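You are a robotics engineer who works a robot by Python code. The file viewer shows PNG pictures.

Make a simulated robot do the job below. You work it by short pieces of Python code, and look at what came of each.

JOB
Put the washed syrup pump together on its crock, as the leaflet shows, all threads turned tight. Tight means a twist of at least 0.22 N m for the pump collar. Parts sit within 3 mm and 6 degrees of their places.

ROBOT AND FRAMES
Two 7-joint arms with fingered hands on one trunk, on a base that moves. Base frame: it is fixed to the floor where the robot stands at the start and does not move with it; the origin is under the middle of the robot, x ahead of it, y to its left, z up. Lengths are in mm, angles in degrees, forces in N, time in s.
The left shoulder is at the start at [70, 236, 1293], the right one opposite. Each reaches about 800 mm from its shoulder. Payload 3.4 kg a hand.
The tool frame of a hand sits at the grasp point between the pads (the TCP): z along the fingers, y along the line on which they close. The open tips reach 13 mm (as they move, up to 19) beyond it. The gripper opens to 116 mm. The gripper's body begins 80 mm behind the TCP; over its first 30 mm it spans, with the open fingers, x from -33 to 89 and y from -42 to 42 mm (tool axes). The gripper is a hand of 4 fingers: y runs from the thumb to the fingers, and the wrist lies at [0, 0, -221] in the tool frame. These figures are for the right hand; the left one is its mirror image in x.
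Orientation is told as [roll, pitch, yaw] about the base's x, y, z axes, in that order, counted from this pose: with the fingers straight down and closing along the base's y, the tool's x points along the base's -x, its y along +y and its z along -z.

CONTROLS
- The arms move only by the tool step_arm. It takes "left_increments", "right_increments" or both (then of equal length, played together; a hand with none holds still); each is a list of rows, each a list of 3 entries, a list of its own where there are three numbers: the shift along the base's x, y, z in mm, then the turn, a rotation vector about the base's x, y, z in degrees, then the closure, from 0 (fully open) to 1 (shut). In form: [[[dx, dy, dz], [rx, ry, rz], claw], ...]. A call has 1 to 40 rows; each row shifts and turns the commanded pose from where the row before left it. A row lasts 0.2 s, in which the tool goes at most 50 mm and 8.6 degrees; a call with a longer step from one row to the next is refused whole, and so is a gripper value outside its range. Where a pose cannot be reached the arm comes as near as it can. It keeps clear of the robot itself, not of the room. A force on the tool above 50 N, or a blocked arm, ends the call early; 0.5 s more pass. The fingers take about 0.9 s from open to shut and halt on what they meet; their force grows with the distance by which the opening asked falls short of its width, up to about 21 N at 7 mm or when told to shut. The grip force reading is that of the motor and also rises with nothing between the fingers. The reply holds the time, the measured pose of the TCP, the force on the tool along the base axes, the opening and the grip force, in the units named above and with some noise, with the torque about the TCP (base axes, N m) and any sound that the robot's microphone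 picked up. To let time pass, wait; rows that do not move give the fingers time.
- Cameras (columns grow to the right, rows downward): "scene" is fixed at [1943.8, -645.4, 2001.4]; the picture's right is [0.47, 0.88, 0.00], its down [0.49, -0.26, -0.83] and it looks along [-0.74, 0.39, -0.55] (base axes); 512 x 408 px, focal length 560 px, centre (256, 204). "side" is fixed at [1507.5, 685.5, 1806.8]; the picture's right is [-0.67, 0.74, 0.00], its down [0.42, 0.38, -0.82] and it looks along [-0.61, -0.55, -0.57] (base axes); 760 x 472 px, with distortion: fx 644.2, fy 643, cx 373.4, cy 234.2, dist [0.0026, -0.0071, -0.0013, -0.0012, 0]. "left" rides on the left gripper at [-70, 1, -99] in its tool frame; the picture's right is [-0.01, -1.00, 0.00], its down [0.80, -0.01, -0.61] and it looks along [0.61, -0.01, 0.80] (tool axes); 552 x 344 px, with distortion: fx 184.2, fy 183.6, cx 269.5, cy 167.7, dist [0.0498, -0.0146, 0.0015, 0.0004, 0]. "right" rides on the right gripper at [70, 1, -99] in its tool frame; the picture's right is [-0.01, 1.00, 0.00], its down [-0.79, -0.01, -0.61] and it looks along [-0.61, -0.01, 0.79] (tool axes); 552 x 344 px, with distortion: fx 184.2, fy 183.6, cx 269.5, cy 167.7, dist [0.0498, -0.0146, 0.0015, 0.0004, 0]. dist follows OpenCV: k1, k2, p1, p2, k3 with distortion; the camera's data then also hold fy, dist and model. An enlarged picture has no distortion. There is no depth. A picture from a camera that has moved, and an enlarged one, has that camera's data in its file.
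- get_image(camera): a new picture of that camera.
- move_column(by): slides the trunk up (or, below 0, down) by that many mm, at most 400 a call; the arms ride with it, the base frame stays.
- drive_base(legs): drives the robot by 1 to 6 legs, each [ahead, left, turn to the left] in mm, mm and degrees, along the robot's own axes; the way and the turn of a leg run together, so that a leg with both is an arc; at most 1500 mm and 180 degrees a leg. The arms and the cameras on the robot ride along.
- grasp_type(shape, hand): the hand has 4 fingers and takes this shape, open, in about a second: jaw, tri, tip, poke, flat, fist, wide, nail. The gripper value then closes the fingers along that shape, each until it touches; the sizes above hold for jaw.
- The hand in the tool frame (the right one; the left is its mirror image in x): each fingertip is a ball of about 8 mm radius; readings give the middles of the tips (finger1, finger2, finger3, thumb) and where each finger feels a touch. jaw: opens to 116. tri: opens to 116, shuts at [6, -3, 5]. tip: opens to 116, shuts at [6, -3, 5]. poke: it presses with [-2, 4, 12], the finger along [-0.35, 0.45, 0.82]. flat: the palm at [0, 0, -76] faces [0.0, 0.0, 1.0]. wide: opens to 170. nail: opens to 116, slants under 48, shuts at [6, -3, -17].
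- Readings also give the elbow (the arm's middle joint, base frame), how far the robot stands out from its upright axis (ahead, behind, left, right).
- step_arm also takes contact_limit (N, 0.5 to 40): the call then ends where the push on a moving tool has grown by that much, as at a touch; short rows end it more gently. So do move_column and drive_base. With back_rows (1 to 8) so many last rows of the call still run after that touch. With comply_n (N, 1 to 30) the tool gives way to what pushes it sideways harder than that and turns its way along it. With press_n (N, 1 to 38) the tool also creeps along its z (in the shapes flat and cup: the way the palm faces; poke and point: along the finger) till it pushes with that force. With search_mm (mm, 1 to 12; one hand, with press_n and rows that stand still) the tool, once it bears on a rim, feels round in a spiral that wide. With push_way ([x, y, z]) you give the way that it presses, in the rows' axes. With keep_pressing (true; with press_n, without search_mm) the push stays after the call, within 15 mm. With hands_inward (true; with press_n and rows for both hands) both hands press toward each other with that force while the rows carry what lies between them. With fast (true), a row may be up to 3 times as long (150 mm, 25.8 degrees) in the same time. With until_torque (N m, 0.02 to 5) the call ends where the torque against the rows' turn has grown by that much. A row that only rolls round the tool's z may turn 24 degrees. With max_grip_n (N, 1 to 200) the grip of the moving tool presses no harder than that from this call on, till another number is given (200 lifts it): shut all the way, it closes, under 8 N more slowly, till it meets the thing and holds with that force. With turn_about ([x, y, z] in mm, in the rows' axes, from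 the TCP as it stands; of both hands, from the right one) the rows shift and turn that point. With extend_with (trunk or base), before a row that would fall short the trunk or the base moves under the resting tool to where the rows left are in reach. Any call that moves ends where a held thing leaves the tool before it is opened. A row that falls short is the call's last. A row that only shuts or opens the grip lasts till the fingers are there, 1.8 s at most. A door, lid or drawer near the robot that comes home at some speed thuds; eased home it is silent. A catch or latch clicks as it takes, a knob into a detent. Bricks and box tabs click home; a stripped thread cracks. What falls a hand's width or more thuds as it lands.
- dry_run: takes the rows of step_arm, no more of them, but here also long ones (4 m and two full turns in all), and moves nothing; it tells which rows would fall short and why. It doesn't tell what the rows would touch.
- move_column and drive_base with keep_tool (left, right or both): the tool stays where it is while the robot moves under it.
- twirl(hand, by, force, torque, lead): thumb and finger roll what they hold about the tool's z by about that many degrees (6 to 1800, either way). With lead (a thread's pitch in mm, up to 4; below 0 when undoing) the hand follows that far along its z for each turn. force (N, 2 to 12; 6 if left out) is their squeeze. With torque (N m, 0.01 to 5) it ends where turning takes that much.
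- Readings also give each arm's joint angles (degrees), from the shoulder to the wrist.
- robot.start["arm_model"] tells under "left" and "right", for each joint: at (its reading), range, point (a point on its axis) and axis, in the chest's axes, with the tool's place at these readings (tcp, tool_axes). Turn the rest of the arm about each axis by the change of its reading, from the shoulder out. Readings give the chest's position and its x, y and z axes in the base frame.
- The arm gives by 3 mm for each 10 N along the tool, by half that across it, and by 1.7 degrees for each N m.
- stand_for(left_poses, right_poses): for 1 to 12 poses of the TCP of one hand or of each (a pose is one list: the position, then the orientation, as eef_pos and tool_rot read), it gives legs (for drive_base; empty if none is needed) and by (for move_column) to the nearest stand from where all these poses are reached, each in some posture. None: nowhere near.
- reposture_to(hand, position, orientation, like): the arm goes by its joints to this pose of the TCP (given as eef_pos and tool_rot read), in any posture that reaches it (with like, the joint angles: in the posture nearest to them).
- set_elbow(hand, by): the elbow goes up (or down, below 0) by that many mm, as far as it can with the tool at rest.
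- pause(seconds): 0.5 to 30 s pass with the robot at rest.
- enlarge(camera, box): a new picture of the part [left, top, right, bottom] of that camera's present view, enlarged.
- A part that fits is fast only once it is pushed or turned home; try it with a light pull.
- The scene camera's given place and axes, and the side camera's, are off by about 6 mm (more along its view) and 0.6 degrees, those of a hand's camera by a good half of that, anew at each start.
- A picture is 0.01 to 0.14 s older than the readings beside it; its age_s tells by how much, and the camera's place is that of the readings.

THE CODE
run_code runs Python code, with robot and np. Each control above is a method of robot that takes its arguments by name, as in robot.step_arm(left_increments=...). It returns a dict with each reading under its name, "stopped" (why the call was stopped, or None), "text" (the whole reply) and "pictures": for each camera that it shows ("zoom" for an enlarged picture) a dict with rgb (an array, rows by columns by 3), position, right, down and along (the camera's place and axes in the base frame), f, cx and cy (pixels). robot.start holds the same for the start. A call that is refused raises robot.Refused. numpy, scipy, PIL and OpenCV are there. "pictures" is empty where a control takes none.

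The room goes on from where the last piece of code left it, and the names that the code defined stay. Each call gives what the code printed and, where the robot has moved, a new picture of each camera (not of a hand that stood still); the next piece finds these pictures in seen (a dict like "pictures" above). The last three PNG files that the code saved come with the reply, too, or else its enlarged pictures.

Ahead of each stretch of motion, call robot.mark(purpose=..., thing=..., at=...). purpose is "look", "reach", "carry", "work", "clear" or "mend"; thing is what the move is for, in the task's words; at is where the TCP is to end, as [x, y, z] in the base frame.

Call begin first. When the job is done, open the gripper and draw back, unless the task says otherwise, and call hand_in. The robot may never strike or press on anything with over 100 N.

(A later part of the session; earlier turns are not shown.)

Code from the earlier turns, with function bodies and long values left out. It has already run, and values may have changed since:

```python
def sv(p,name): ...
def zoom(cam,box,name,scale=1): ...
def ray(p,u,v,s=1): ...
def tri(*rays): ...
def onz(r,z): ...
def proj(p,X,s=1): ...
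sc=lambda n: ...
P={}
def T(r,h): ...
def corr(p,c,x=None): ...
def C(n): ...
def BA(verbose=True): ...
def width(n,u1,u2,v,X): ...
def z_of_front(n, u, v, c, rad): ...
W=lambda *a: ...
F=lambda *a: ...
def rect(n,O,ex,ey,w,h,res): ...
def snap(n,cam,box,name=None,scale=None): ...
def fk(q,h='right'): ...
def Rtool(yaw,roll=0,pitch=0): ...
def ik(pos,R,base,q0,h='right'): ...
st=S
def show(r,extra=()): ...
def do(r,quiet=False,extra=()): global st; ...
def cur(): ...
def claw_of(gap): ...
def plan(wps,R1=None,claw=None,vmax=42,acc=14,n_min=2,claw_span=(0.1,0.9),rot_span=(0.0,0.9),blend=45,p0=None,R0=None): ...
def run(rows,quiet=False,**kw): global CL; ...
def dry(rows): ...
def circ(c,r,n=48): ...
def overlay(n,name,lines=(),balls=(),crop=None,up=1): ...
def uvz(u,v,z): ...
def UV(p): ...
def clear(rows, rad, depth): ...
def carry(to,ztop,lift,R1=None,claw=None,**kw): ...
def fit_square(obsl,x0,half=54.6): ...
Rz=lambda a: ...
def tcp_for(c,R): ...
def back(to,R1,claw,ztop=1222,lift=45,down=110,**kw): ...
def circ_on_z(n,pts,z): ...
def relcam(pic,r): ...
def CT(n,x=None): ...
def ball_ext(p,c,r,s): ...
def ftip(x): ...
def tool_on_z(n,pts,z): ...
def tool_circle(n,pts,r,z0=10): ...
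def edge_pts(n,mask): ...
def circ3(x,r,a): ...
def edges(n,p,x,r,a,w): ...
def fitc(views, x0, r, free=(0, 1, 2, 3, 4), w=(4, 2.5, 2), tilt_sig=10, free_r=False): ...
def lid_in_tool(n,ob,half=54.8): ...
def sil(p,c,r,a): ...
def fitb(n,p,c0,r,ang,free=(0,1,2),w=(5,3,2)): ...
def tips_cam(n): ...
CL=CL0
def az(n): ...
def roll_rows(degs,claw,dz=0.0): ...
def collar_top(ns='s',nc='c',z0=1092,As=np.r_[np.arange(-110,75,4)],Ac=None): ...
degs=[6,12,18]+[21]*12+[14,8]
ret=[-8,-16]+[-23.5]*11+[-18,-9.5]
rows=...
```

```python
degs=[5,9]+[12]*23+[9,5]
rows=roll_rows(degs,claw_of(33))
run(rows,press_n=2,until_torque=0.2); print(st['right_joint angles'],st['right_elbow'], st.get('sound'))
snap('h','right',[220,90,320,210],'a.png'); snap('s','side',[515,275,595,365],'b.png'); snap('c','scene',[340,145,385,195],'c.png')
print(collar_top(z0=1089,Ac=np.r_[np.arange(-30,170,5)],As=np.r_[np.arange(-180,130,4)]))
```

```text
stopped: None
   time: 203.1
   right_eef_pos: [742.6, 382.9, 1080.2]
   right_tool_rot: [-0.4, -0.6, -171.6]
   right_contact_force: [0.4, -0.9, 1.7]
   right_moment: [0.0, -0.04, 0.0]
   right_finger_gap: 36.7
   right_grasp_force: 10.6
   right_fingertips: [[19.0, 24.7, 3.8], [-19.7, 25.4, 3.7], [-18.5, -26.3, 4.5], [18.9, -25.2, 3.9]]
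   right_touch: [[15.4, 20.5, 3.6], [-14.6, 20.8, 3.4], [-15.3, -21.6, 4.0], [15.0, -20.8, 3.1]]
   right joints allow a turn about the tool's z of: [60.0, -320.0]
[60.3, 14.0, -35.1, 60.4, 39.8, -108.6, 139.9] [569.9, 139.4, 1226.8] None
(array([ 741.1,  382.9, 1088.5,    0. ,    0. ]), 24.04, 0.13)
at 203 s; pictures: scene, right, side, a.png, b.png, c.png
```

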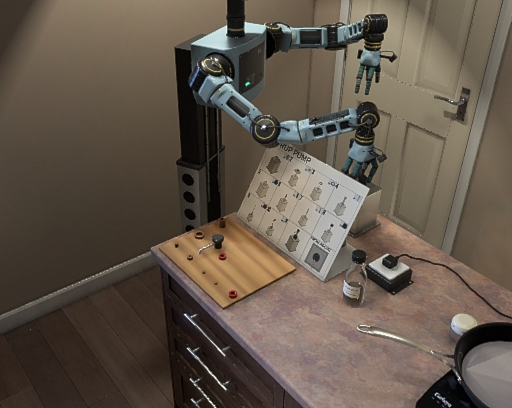

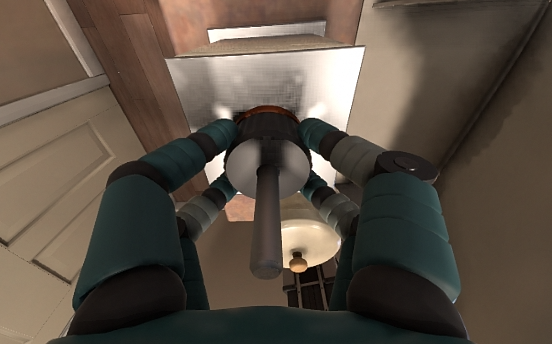

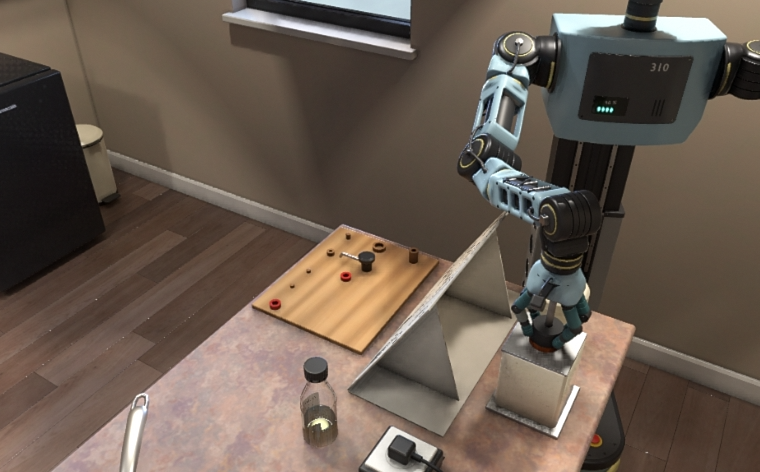

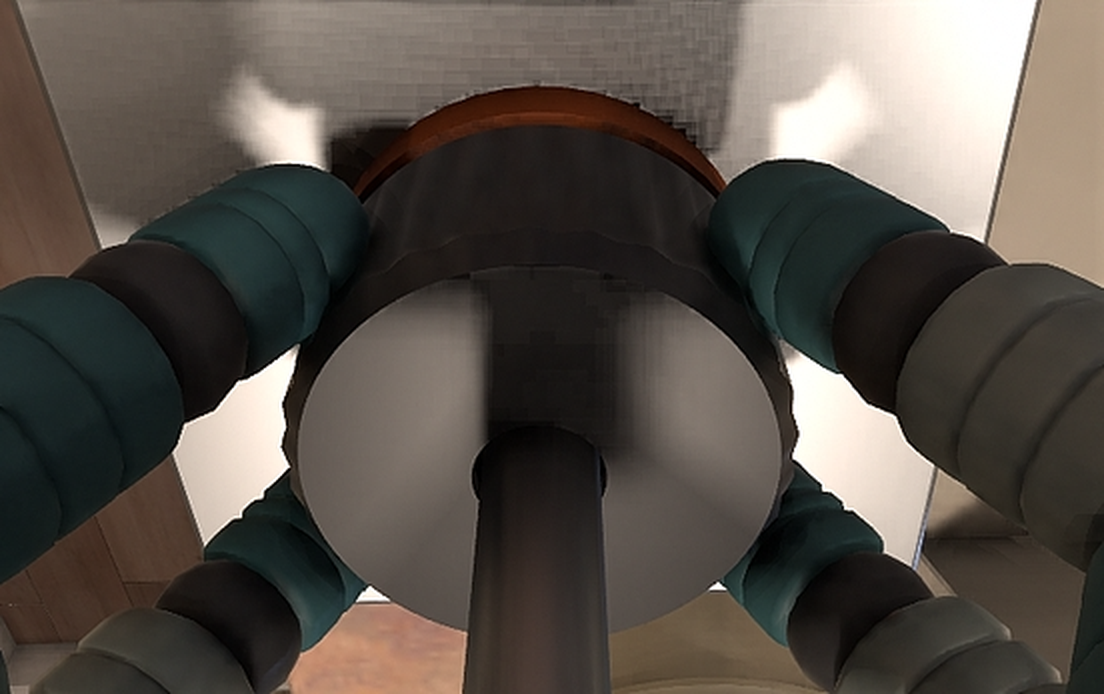

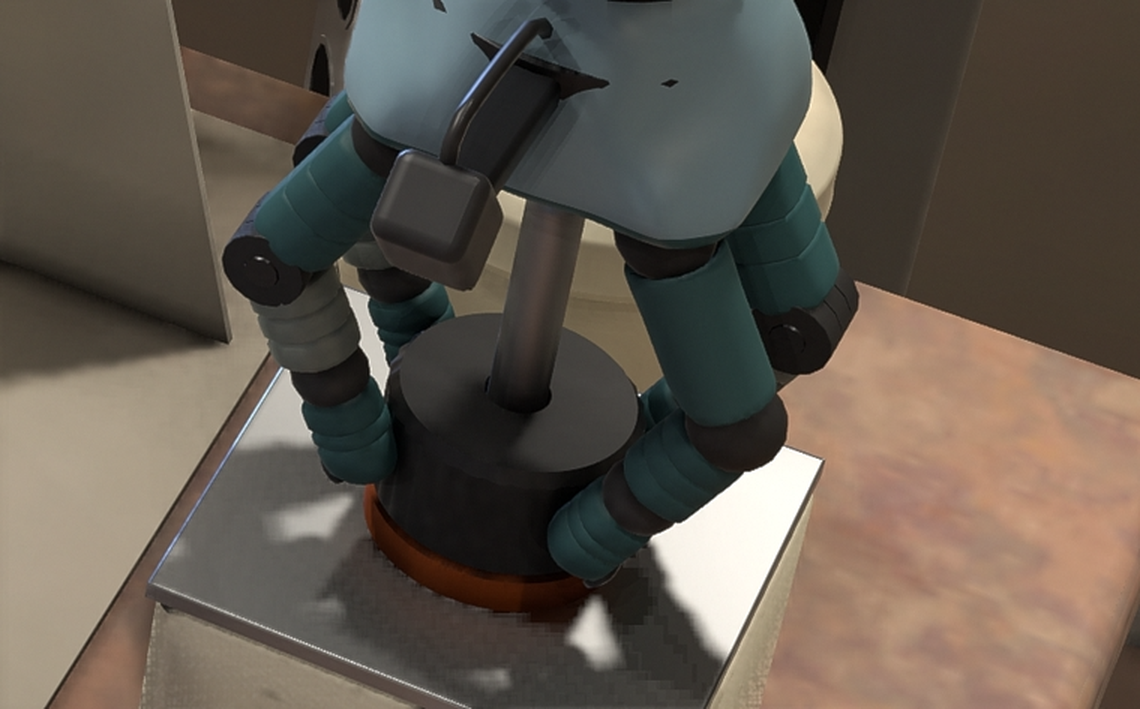

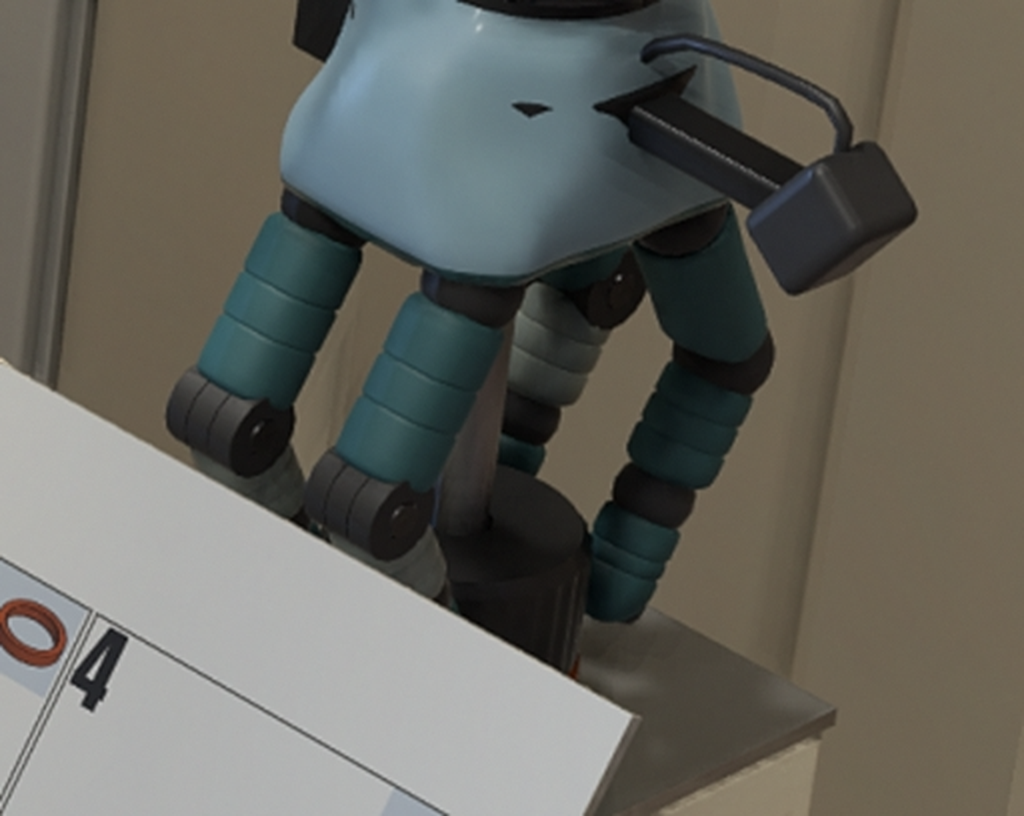

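```python
ret=[-8,-16]+[-23.5]*10+[-18,-9.0]
rows=[[[0,0,0],[0,0,0],claw_of(44)],[[-0.7,0,2.5],[0,0,0],claw_of(54)]]+roll_rows(ret,claw_of(54))
run(rows,quiet=True); print(st['right_joint angles'],st['right_elbow'],st['right_eef_pos'],st['right_contact_force'])
do(robot.set_elbow(hand='right',by=60)); print(st['right_joint angles'],st['right_elbow'])
snap('h','right',[220,90,320,210],'a.png'); snap('s','side',[515,275,595,365],'b.png')
```

```text
[73.1, 24.6, -65.0, 61.2, 68.5, -97.3, -137.1] [597.6, 110.5, 1276.4] [742.2, 382.5, 1082.1] [0.0, 0.1, -0.5]
stopped: None
   time: 208.5
   right_eef_pos: [741.9, 382.7, 1082.2]
   right_tool_rot: [0.4, -0.6, 114.2]
   right_contact_force: [0.5, 0.0, -0.4]
   right_moment: [-0.02, 0.05, -0.02]
   right_finger_gap: 53.8
   right_grasp_force: 0.1
   right_fingertips: [[19.8, 35.4, 4.2], [-19.3, 34.5, 5.1], [-19.2, -34.9, 5.2], [18.8, -35.6, 5.0]]
[90.3, 26.9, -98.0, 61.3, 94.7, -82.9, -134.8] [607.5, 102.9, 1338.3]
at 209 s; pictures: scene, right, side, a.png, b.png
```

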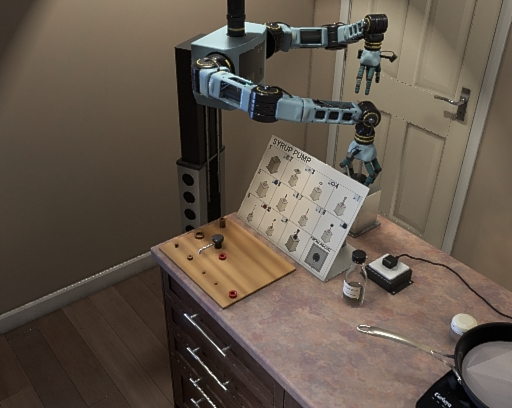

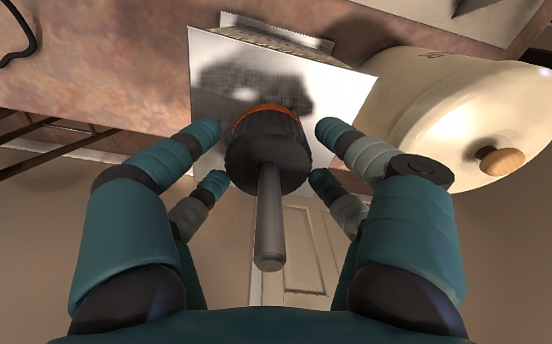

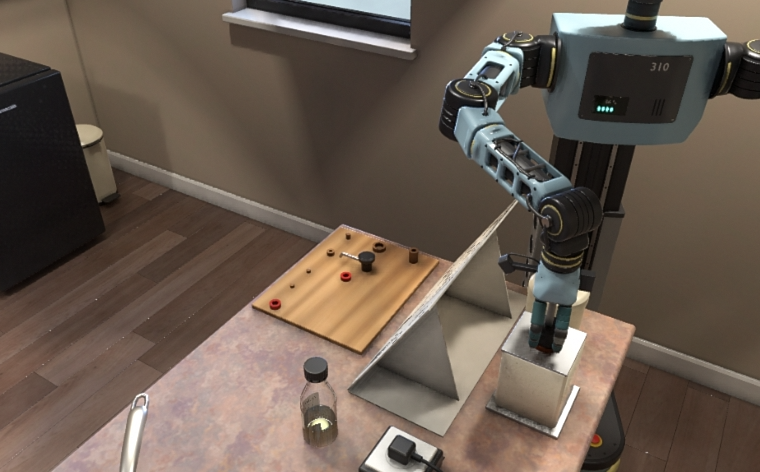

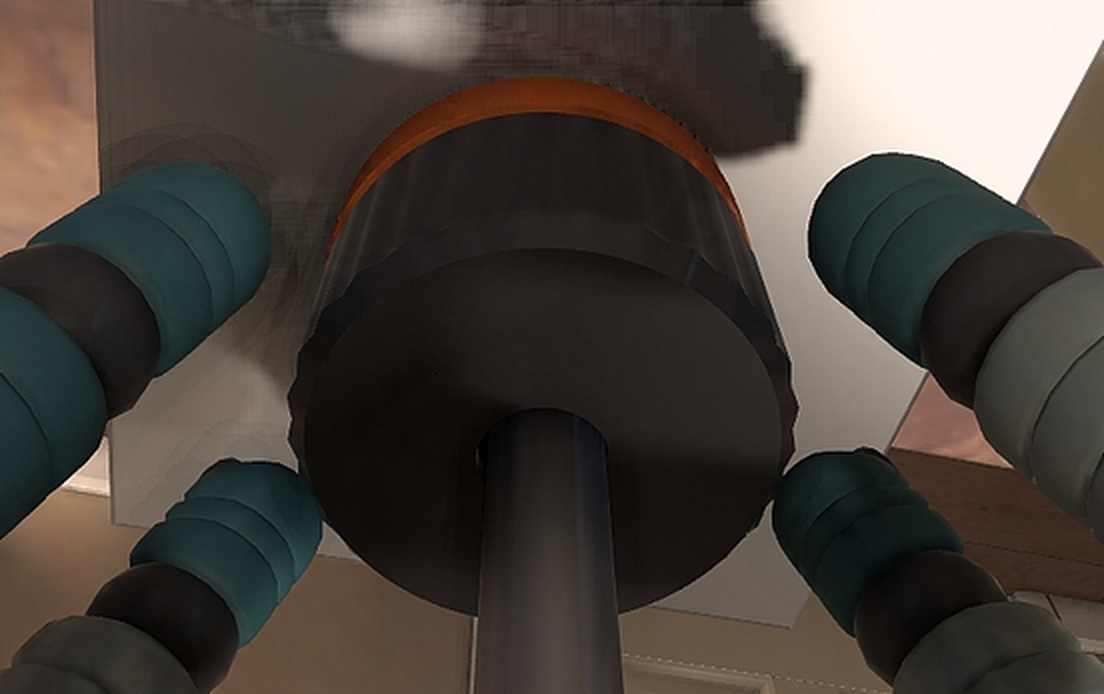

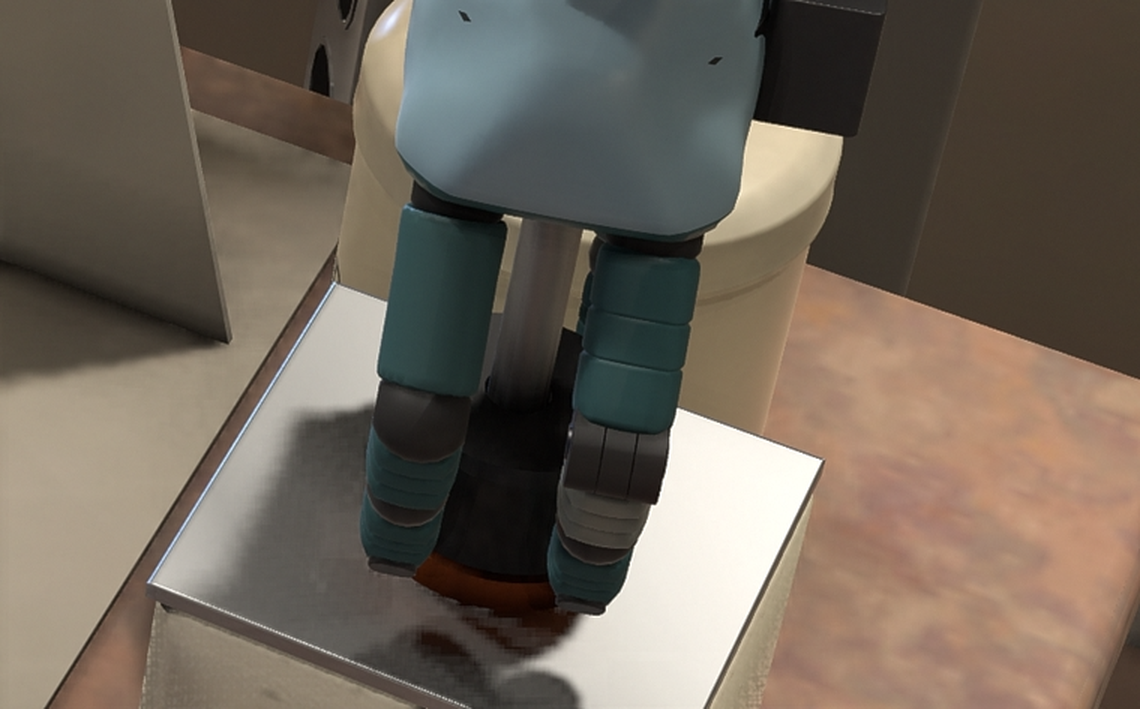

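```python
run([[[0,0,0],[0,0,0],claw_of(g)] for g in (42,31,31)],max_grip_n=15)
degs=[4]+[8]*34+[4]
rows=roll_rows(degs,claw_of(31))
run(rows,press_n=2,until_torque=0.24); print(st['right_joint angles'],st['right_elbow']); print([l for l in st['text'].split('\n') if not l.startswith(('left','right','chest'))])
snap('h','right',[220,90,320,210],'a.png'); snap('s','side',[515,275,595,365],'b.png'); snap('c','scene',[340,145,385,195],'c.png')
```

```text
stopped: None
   time: 210.0
   right_eef_pos: [741.7, 383.0, 1081.7]
   right_tool_rot: [0.4, -0.7, 114.3]
   right_contact_force: [0.2, -0.6, 0.2]
   right_mean force: [-0.2, 0.13, 0.22]
   right_moment: [0.0, 0.06, 0.02]
   right_finger_gap: 35.6
   right_grasp_force: 13.7
   right_fingertips: [[18.8, 23.9, 4.1], [-19.3, 24.1, 3.5], [-19.0, -24.6, 4.2], [19.2, -23.8, 4.0]]
   right_touch: [[16.3, 20.5, 4.5], [-16.0, 19.7, 3.9], [-16.6, -20.4, 4.1], [16.5, -19.9, 4.2]]
   right joints allow a turn about the tool's z of: [310.0, -30.0]
stopped: stopped in row 25 (right hand): the torque grew by the amount asked; the commanded pose is now the measured one
   time: 215.6
   right_eef_pos: [740.3, 381.8, 1079.8]
   right_tool_rot: [-0.3, 0.5, -69.0]
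   right_contact_force: [1.1, 2.1, 0.3]
   right_moment: [-0.02, -0.05, -0.21]
   right_finger_gap: 35.5
   right_grasp_force: 14.5
   right_fingertips: [[18.8, 23.9, 4.1], [-19.0, 23.1, 4.4], [-19.0, -24.6, 4.2], [19.7, -22.9, 2.7]]
   right_touch: [[16.2, 20.1, 3.7], [-15.9, 18.2, 3.9], [-16.7, -22.1, 4.3], [17.1, -19.6, 3.3]]
   right joints allow a turn about the tool's z of: [120.0, -220.0]
   stopped in row 25 (right hand): the torque grew by the amount asked; the commanded pose is now the measured one
[85.1, 27.0, -88.7, 61.1, 87.0, -86.9, 48.5] [605.8, 104.3, 1321.6]
['time: 215.6', 'trunk travel left (down, up): [-848.0, 92.0]', 'robot x, y, heading: [150.4, 189.0, 35.5]', 'stands out: [663.0, 263.0, 499.0, 399.0]', 'stopped in row 25 (right hand): the torque grew by the amount asked; the commanded pose is now the measured one']
at 217 s; pictures: scene, right, side, a.png, b.png, c.png
```

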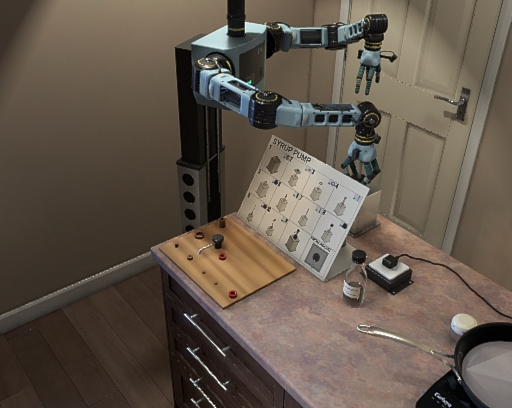

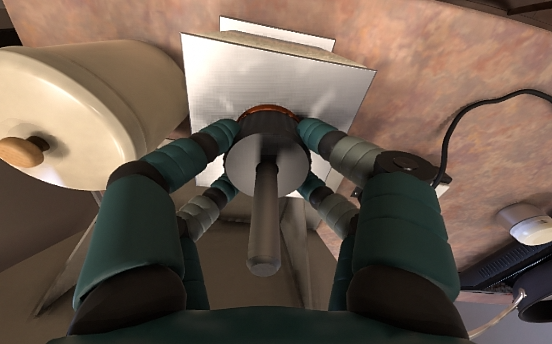

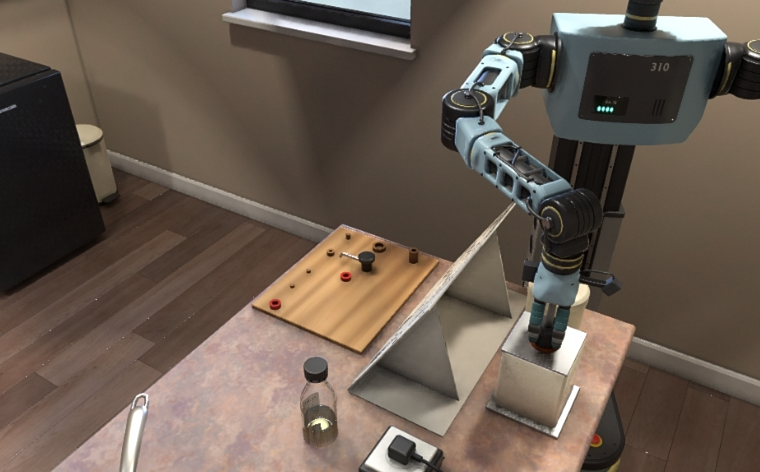

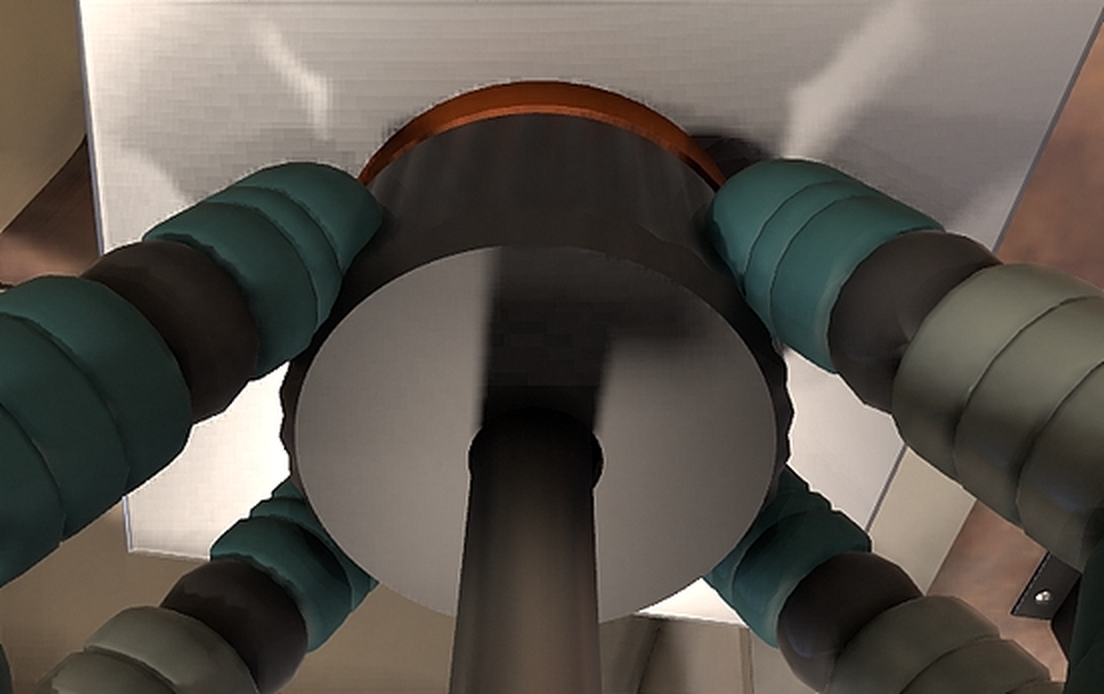

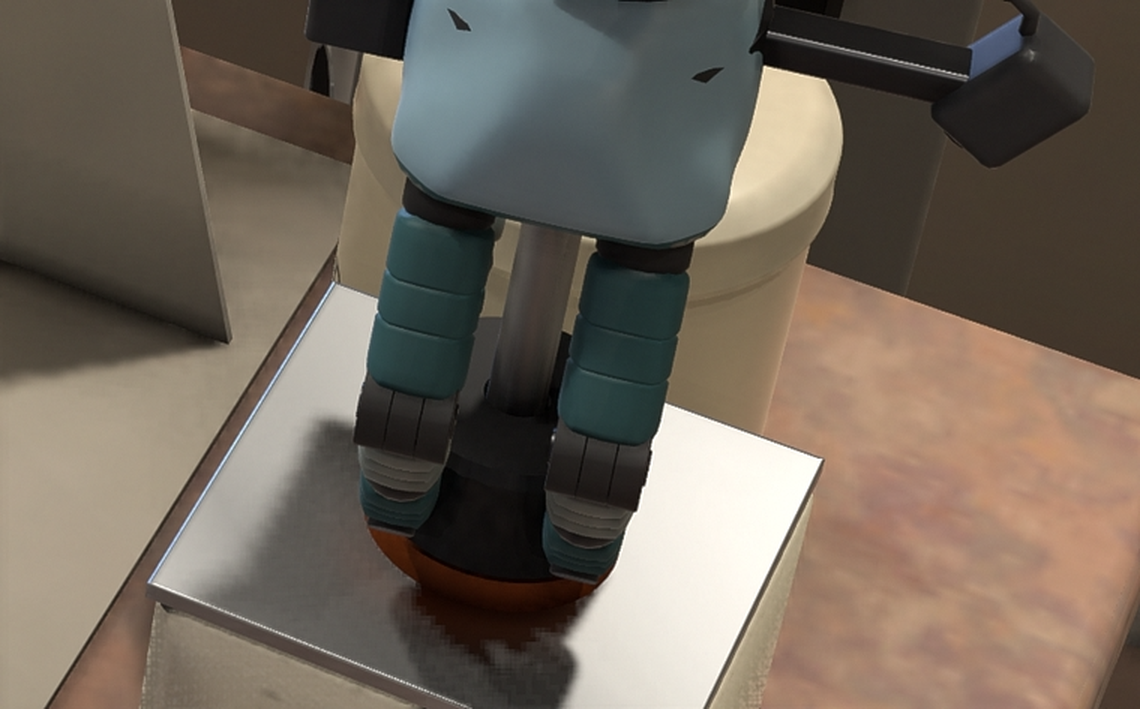

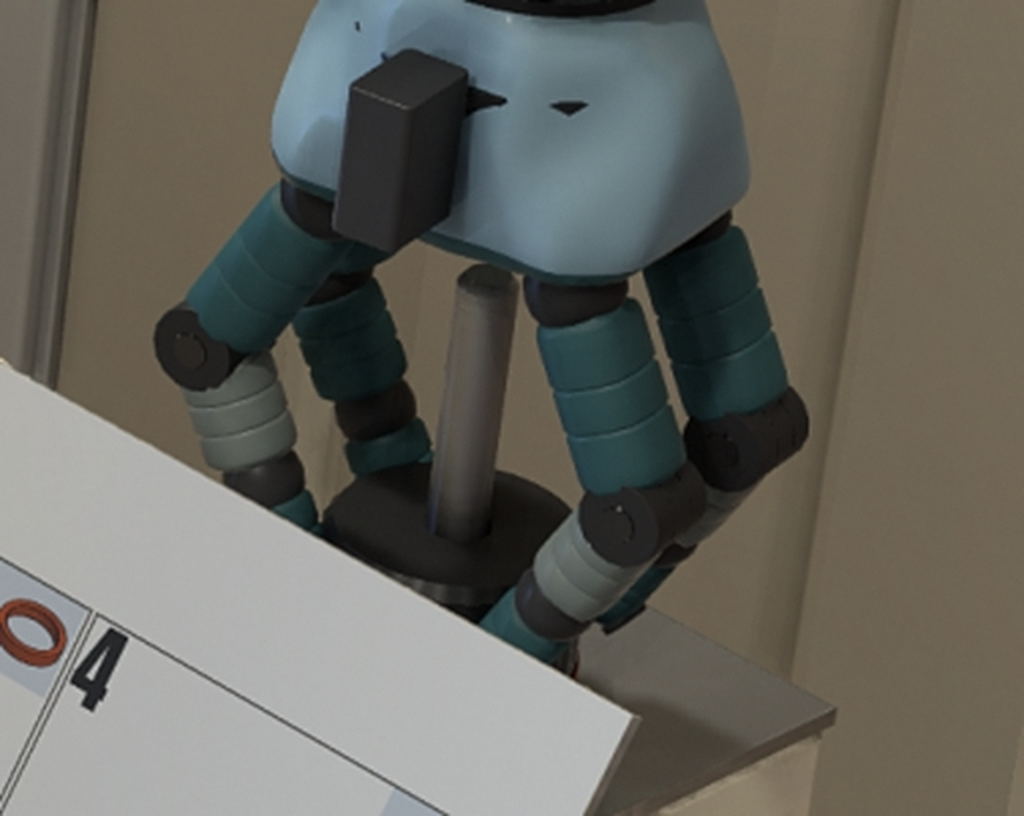

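```python
log=[]; tot=0
for k in range(12):
    a=[2,2,2] if k==0 else [1.5,1.5]
    r=run(roll_rows(a,CL),quiet=True); tot+=sum(a)
    log.append((tot,st['right_tool_rot'][2],st['right_moment'][2],st['right_contact_force'],st['right_grasp_force'])); print(log[-1],[l for l in st['text'].split('\n') if 'sound' in l or 'heard' in l])
    if st['right_moment'][2]>=0.30 or r['stopped']: break
show(st,())
snap('h','right',[220,90,320,210],'a.png'); snap('s','side',[495,295,615,445],'b.png')
```

```text
(6, -74.2, 0.41, [2.0, 3.4, 1.2], 14.2) []
stopped: None
   time: 218.4
   right_eef_pos: [742.6, 383.5, 1079.0]
   right_tool_rot: [-0.4, 0.3, -74.2]
   right_contact_force: [2.0, 3.4, 1.2]
   right_moment: [0.02, -0.03, 0.41]
   right_finger_gap: 35.6
   right_grasp_force: 14.2
   right_fingertips: [[18.8, 23.9, 4.1], [-19.0, 23.6, 3.9], [-19.0, -24.6, 4.2], [18.7, -24.2, 4.6]]
   right_touch: [[16.4, 18.9, 4.6], [-16.5, 19.8, 4.3], [-16.3, -20.7, 4.1], [17.1, -19.7, 4.5]]
   right joints allow a turn about the tool's z of: [120.0, -220.0]
at 218 s; pictures: scene, right, side, a.png, b.png
```

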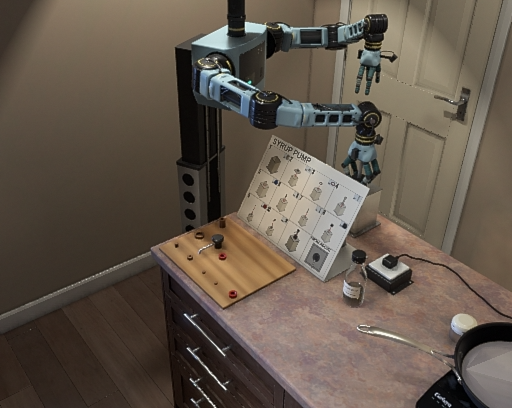

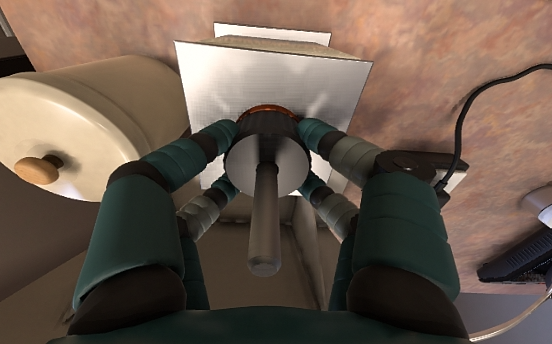

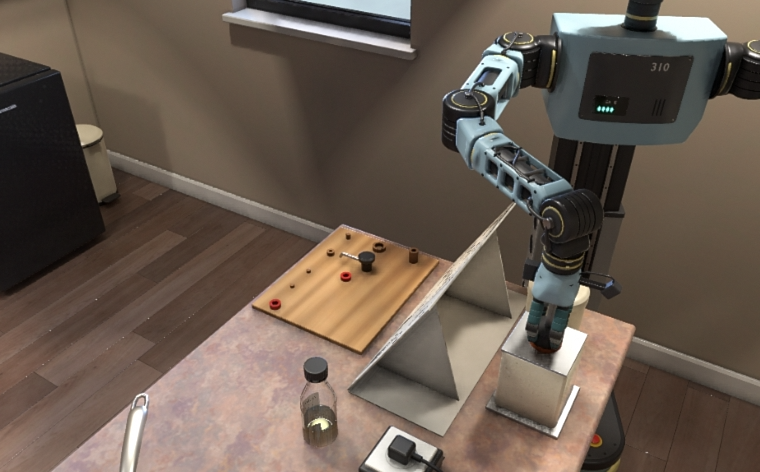

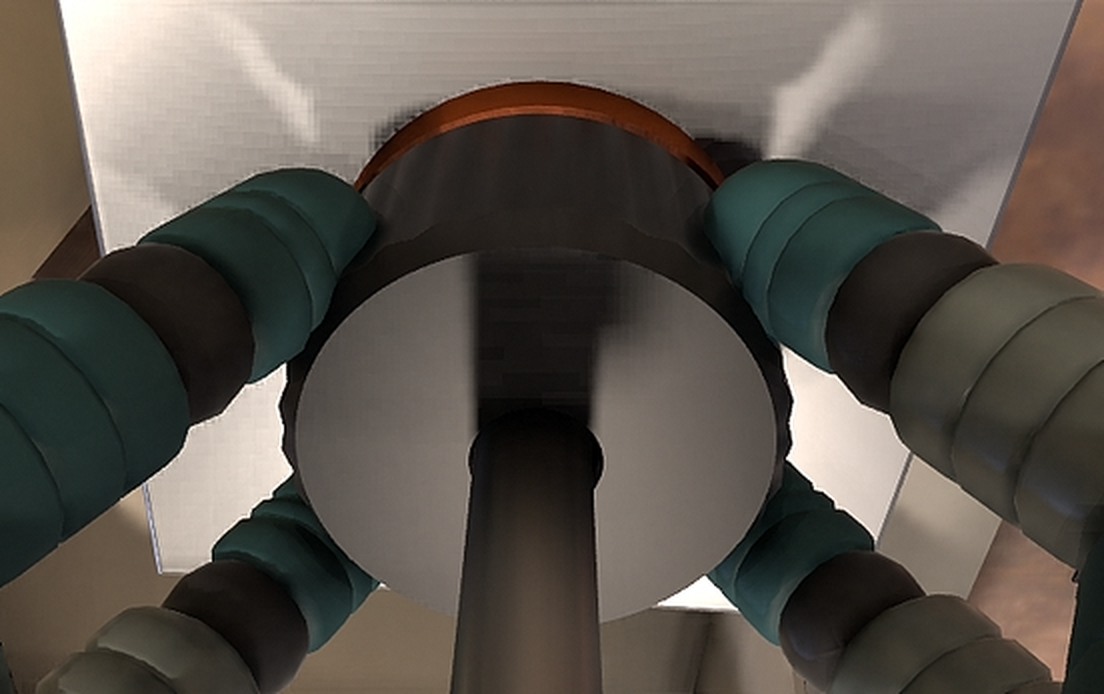

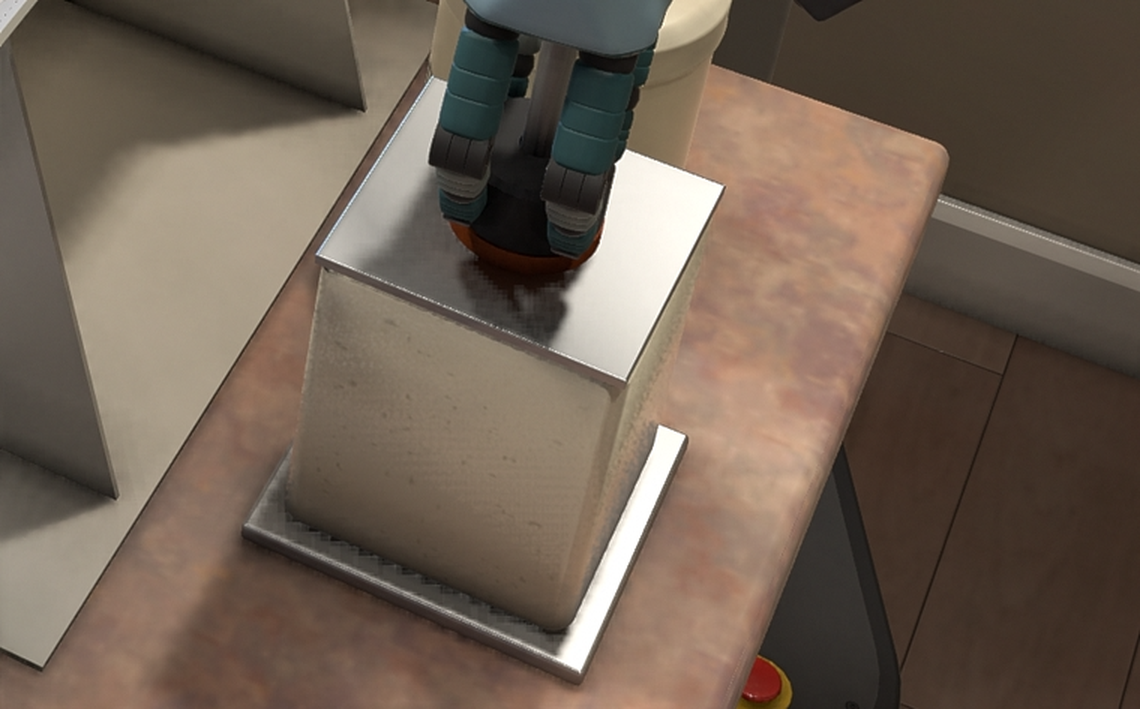

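```python
R1=Rtool(-22)
g=tcp_for([P['red1'][0],P['red1'][1],931.0],R1); t=g+[0,0,22]; print(g)
rel=[[[0,0,0],[0,0,0],claw_of(42)],[[0,0,1],[0,0,0],claw_of(52)]]
CL0=CL; CL=claw_of(52)
rows=rel+back(t-[0,0,1],R1,claw_of(38),ztop=1225,claw_span=(0.3,0.8),rot_span=(0.12,0.85)); CL=CL0
d=robot.dry_run(right_increments=rows); print(len(rows),d['text'],clear(rows,45,15))
if 'every row is in reach' in d['text'] and clear(rows,45,15)>15:
    robot.mark(purpose='reach',thing='red ring',at=[float(x) for x in g])
    run(rows,max_grip_n=3); print(st['right_joint angles'],st['right_elbow'])
    snap('h','right',[200,60,340,190],'a.png'); snap('s','side',[315,240,385,305],'b.png'); snap('s2','side',[515,285,595,365],'c.png')
```

```text
[742.1 -99.2 935.8]
23 every row is in reach
right fingertips at the last pose, as now bent (base frame): [[732.0, -71.0, 955.0], [767.0, -85.0, 955.0], [748.0, -131.0, 954.0], [715.0, -115.0, 955.0]] 32.3
stopped: None
   time: 224.9
   right_eef_pos: [742.6, -99.8, 957.8]
   right_tool_rot: [-0.1, 0.2, -22.7]
   right_contact_force: [0.1, 0.5, 0.2]
   right_moment: [0.01, 0.02, 0.0]
   right_finger_gap: 37.2
   right_grasp_force: 0.0
   right_fingertips: [[19.5, 27.8, 4.8], [-19.2, 26.6, 5.0], [-19.2, -26.9, 4.9], [18.5, -26.3, 5.2]]
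   right joints allow a turn about the tool's z of: [210.0, -130.0]
[69.9, 97.9, -100.0, 90.1, 93.1, -60.3, -40.7] [492.9, -195.3, 1328.8]
at 225 s; pictures: scene, right, side, a.png, b.png, c.png
```

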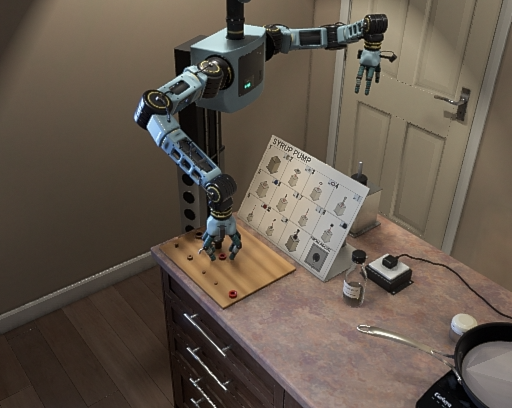

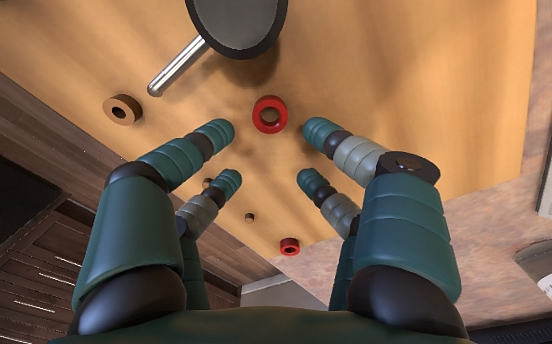

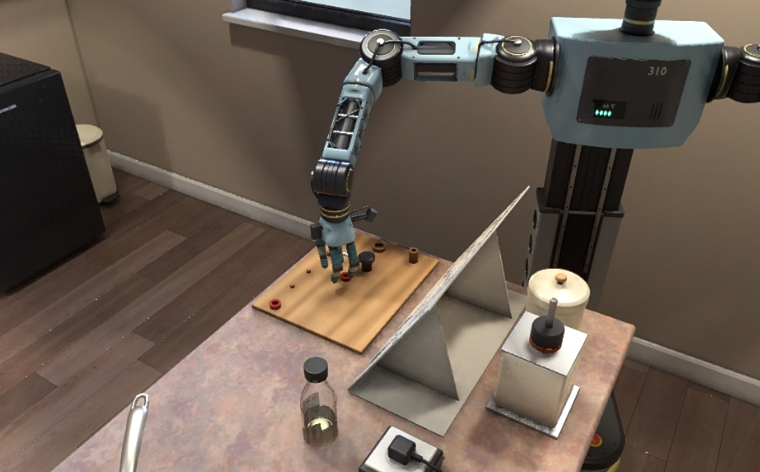

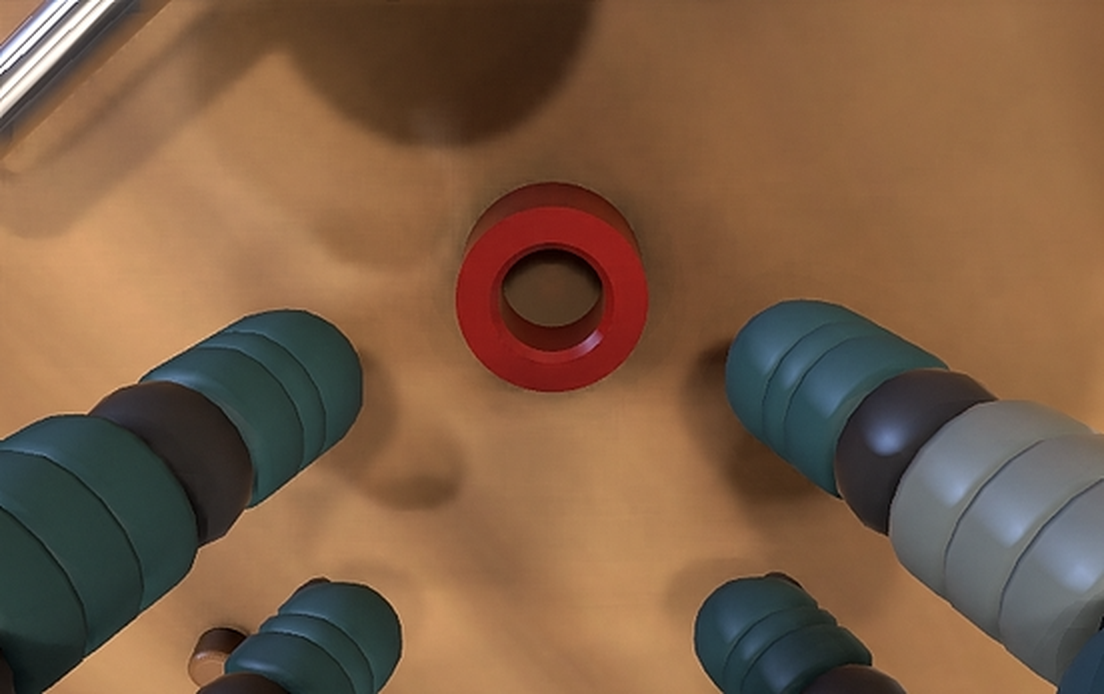

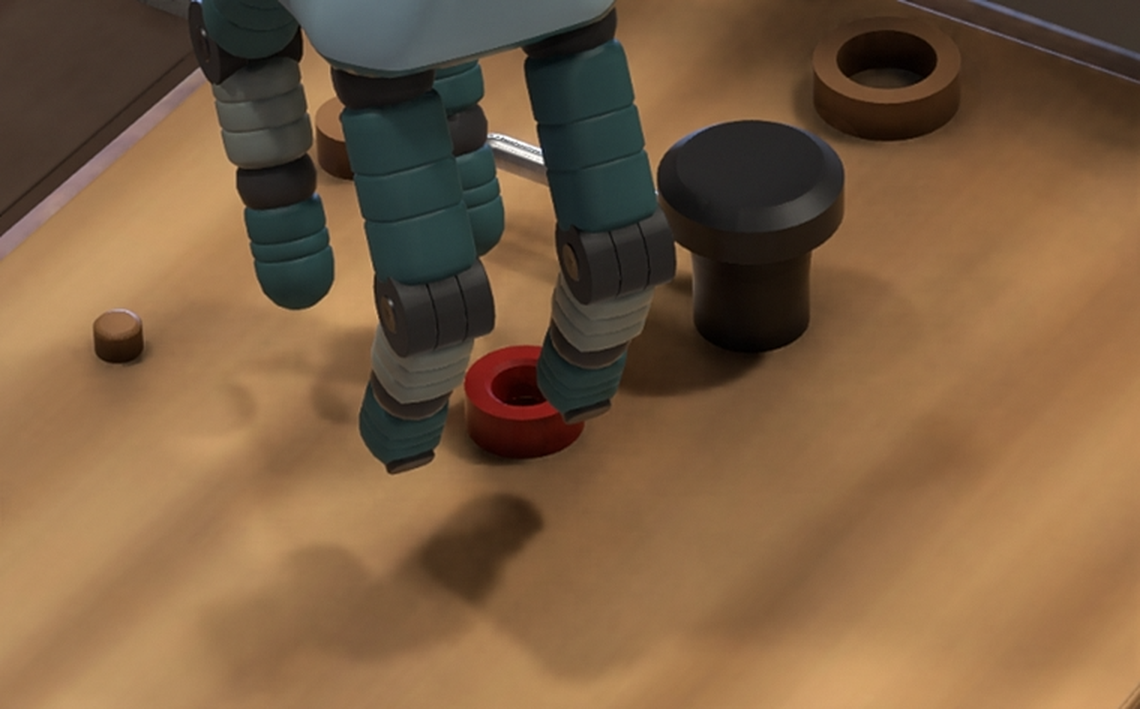

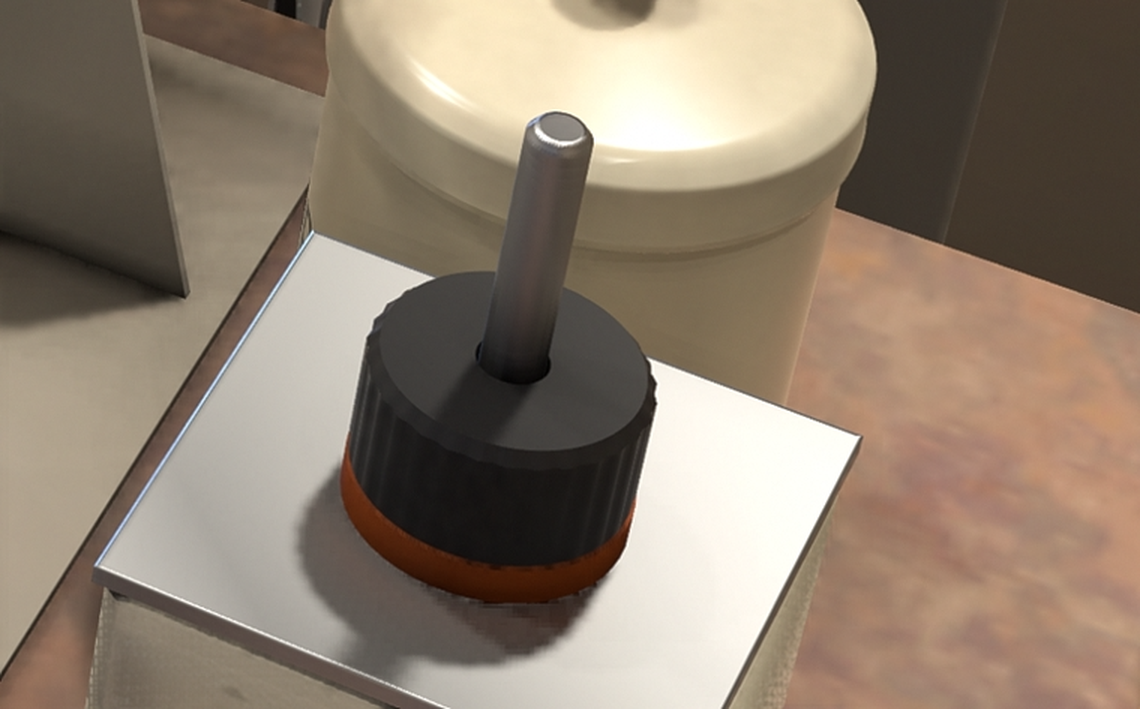

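```python
p,R=cur()
pts=[(456,299),(485,233),(552,207),(620,233),(648,299),(620,364),(552,391),(484,364)]
print(tool_on_z('h',pts,p[2]-931.2), tool_circle('h',pts,12,26))
print(tool_on_z('h',[(502,300),(552,249),(603,300),(552,351)],p[2]-930))
print(tool_on_z('h',[(475,222),(510,193),(552,182),(595,193),(630,222)],p[2]-921.3))
x,e,m=fitc([('h',CT('h'),np.arange(0,360,6))],[19.5,1,p[2]-931.2,0,0],12,free=(0,1),w=(8,4,2),free_r=True); print(x,e,m)
print(tips_cam('h'))
print(R.T@(P['red1']-p))
snap('c2','scene',[340,145,385,195],'a.png')
```

```text
(array([18.2,  1.1, 26.6]), 11.91) [17.8  1.1 27.5]
(array([18. ,  1.1, 27.8]), 6.49)
(array([17.5,  1.1, 36.5]), 12.48)
[18.2  1.  26.6  0.   0. ] 11.98 0.1
(array([18.8, 27.6,  4.8]), array([ 18.5, -27.2,   4.8]))
[19.5  0.2 26.7]
at 225 s; pictures: a.png
```

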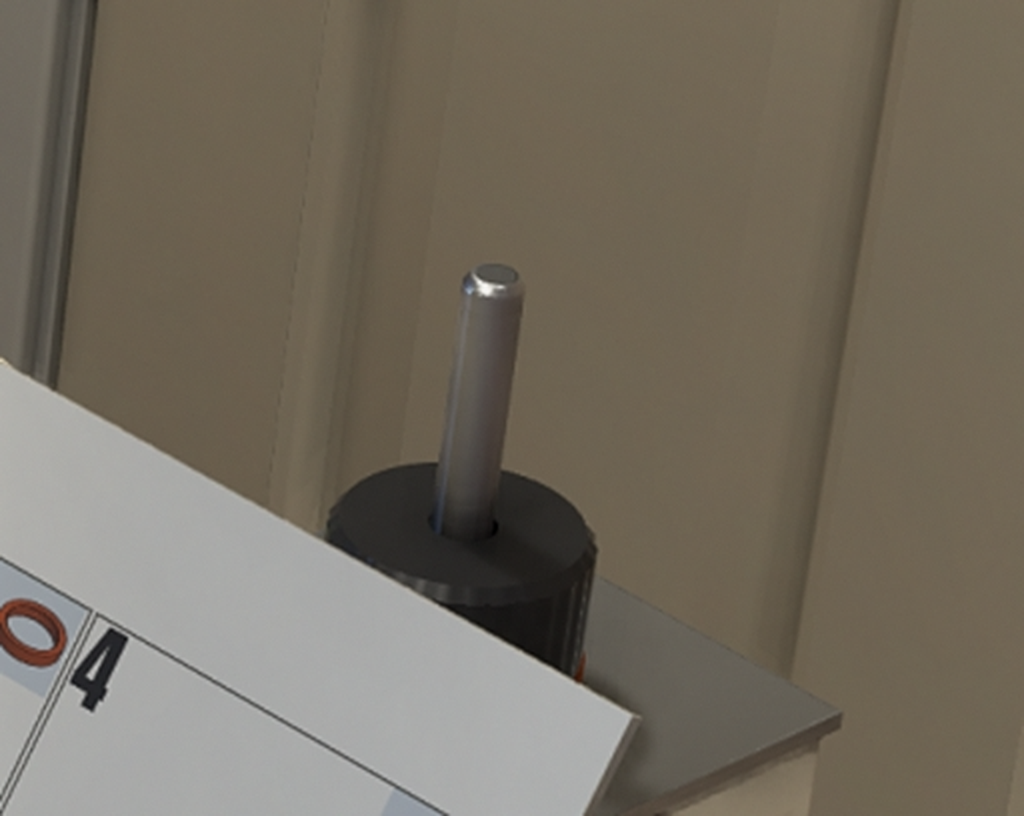

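```python
STEM=tri(ray(C('s2'),560,128,1.5),ray(C('c2'),495,274,2)); print(STEM); STEM=STEM[0]
sh=R@np.array([-0.5,0.85,0])
dz=[4,5,5,4,2,1.5,1.2,1,1,1]
rows=[[[sh[0]/3 if i<3 else 0,sh[1]/3 if i<3 else 0,-z],[0,0,0],claw_of(33)] for i,z in enumerate(dz)]
run(rows,contact_limit=1.5)
snap('h','right',[220,90,320,180],'a.png'); snap('s','side',[325,255,370,295],'b.png'); snap('c','scene',[205,240,240,272],'c.png')
p,R=cur()
print(fitc([('h',CT('h'),np.arange(0,360,6))],[18.7,0.2,p[2]-931.2,0,0],12,free=(0,1,2),w=(10,5,2)), tips_cam('h'))
```

```text
(array([ 741.6,  383.4, 1142.8]), [np.float64(0.14478108738668505), np.float64(0.14478108738684936)])
stopped: stopped in row 10 (right hand): the force on the tool changed by as much as was asked; the commanded pose now lies on the row's line, as far along as the tool got
   time: 227.3
   right_eef_pos: [742.0, -100.4, 936.6]
   right_tool_rot: [-0.1, 0.2, -22.7]
   right_contact_force: [0.3, -0.4, 0.3]
   right_moment: [0.05, 0.0, 0.05]
   right_finger_gap: 32.2
   right_grasp_force: 0.0
   right_fingertips: [[18.5, 24.1, 6.0], [-18.9, 24.8, 5.2], [-19.5, -25.1, 5.4], [18.2, -25.0, 4.5]]
   right_touch: [-, [-21.0, 27.1, 13.9], -, -]
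   right joints allow a turn about the tool's z of: [210.0, -130.0]
   stopped in row 10 (right hand): the force on the tool changed by as much as was asked; the commanded pose now lies on the row's line, as far along as the tool got
(array([17.1,  0.3,  5. ,  0. ,  0. ]), 12.0, 0.15) (array([18.7, 24.5,  4.8]), array([ 18.4, -24.3,   4.8]))
at 227 s; pictures: scene, right, side, a.png, b.png, c.png
```

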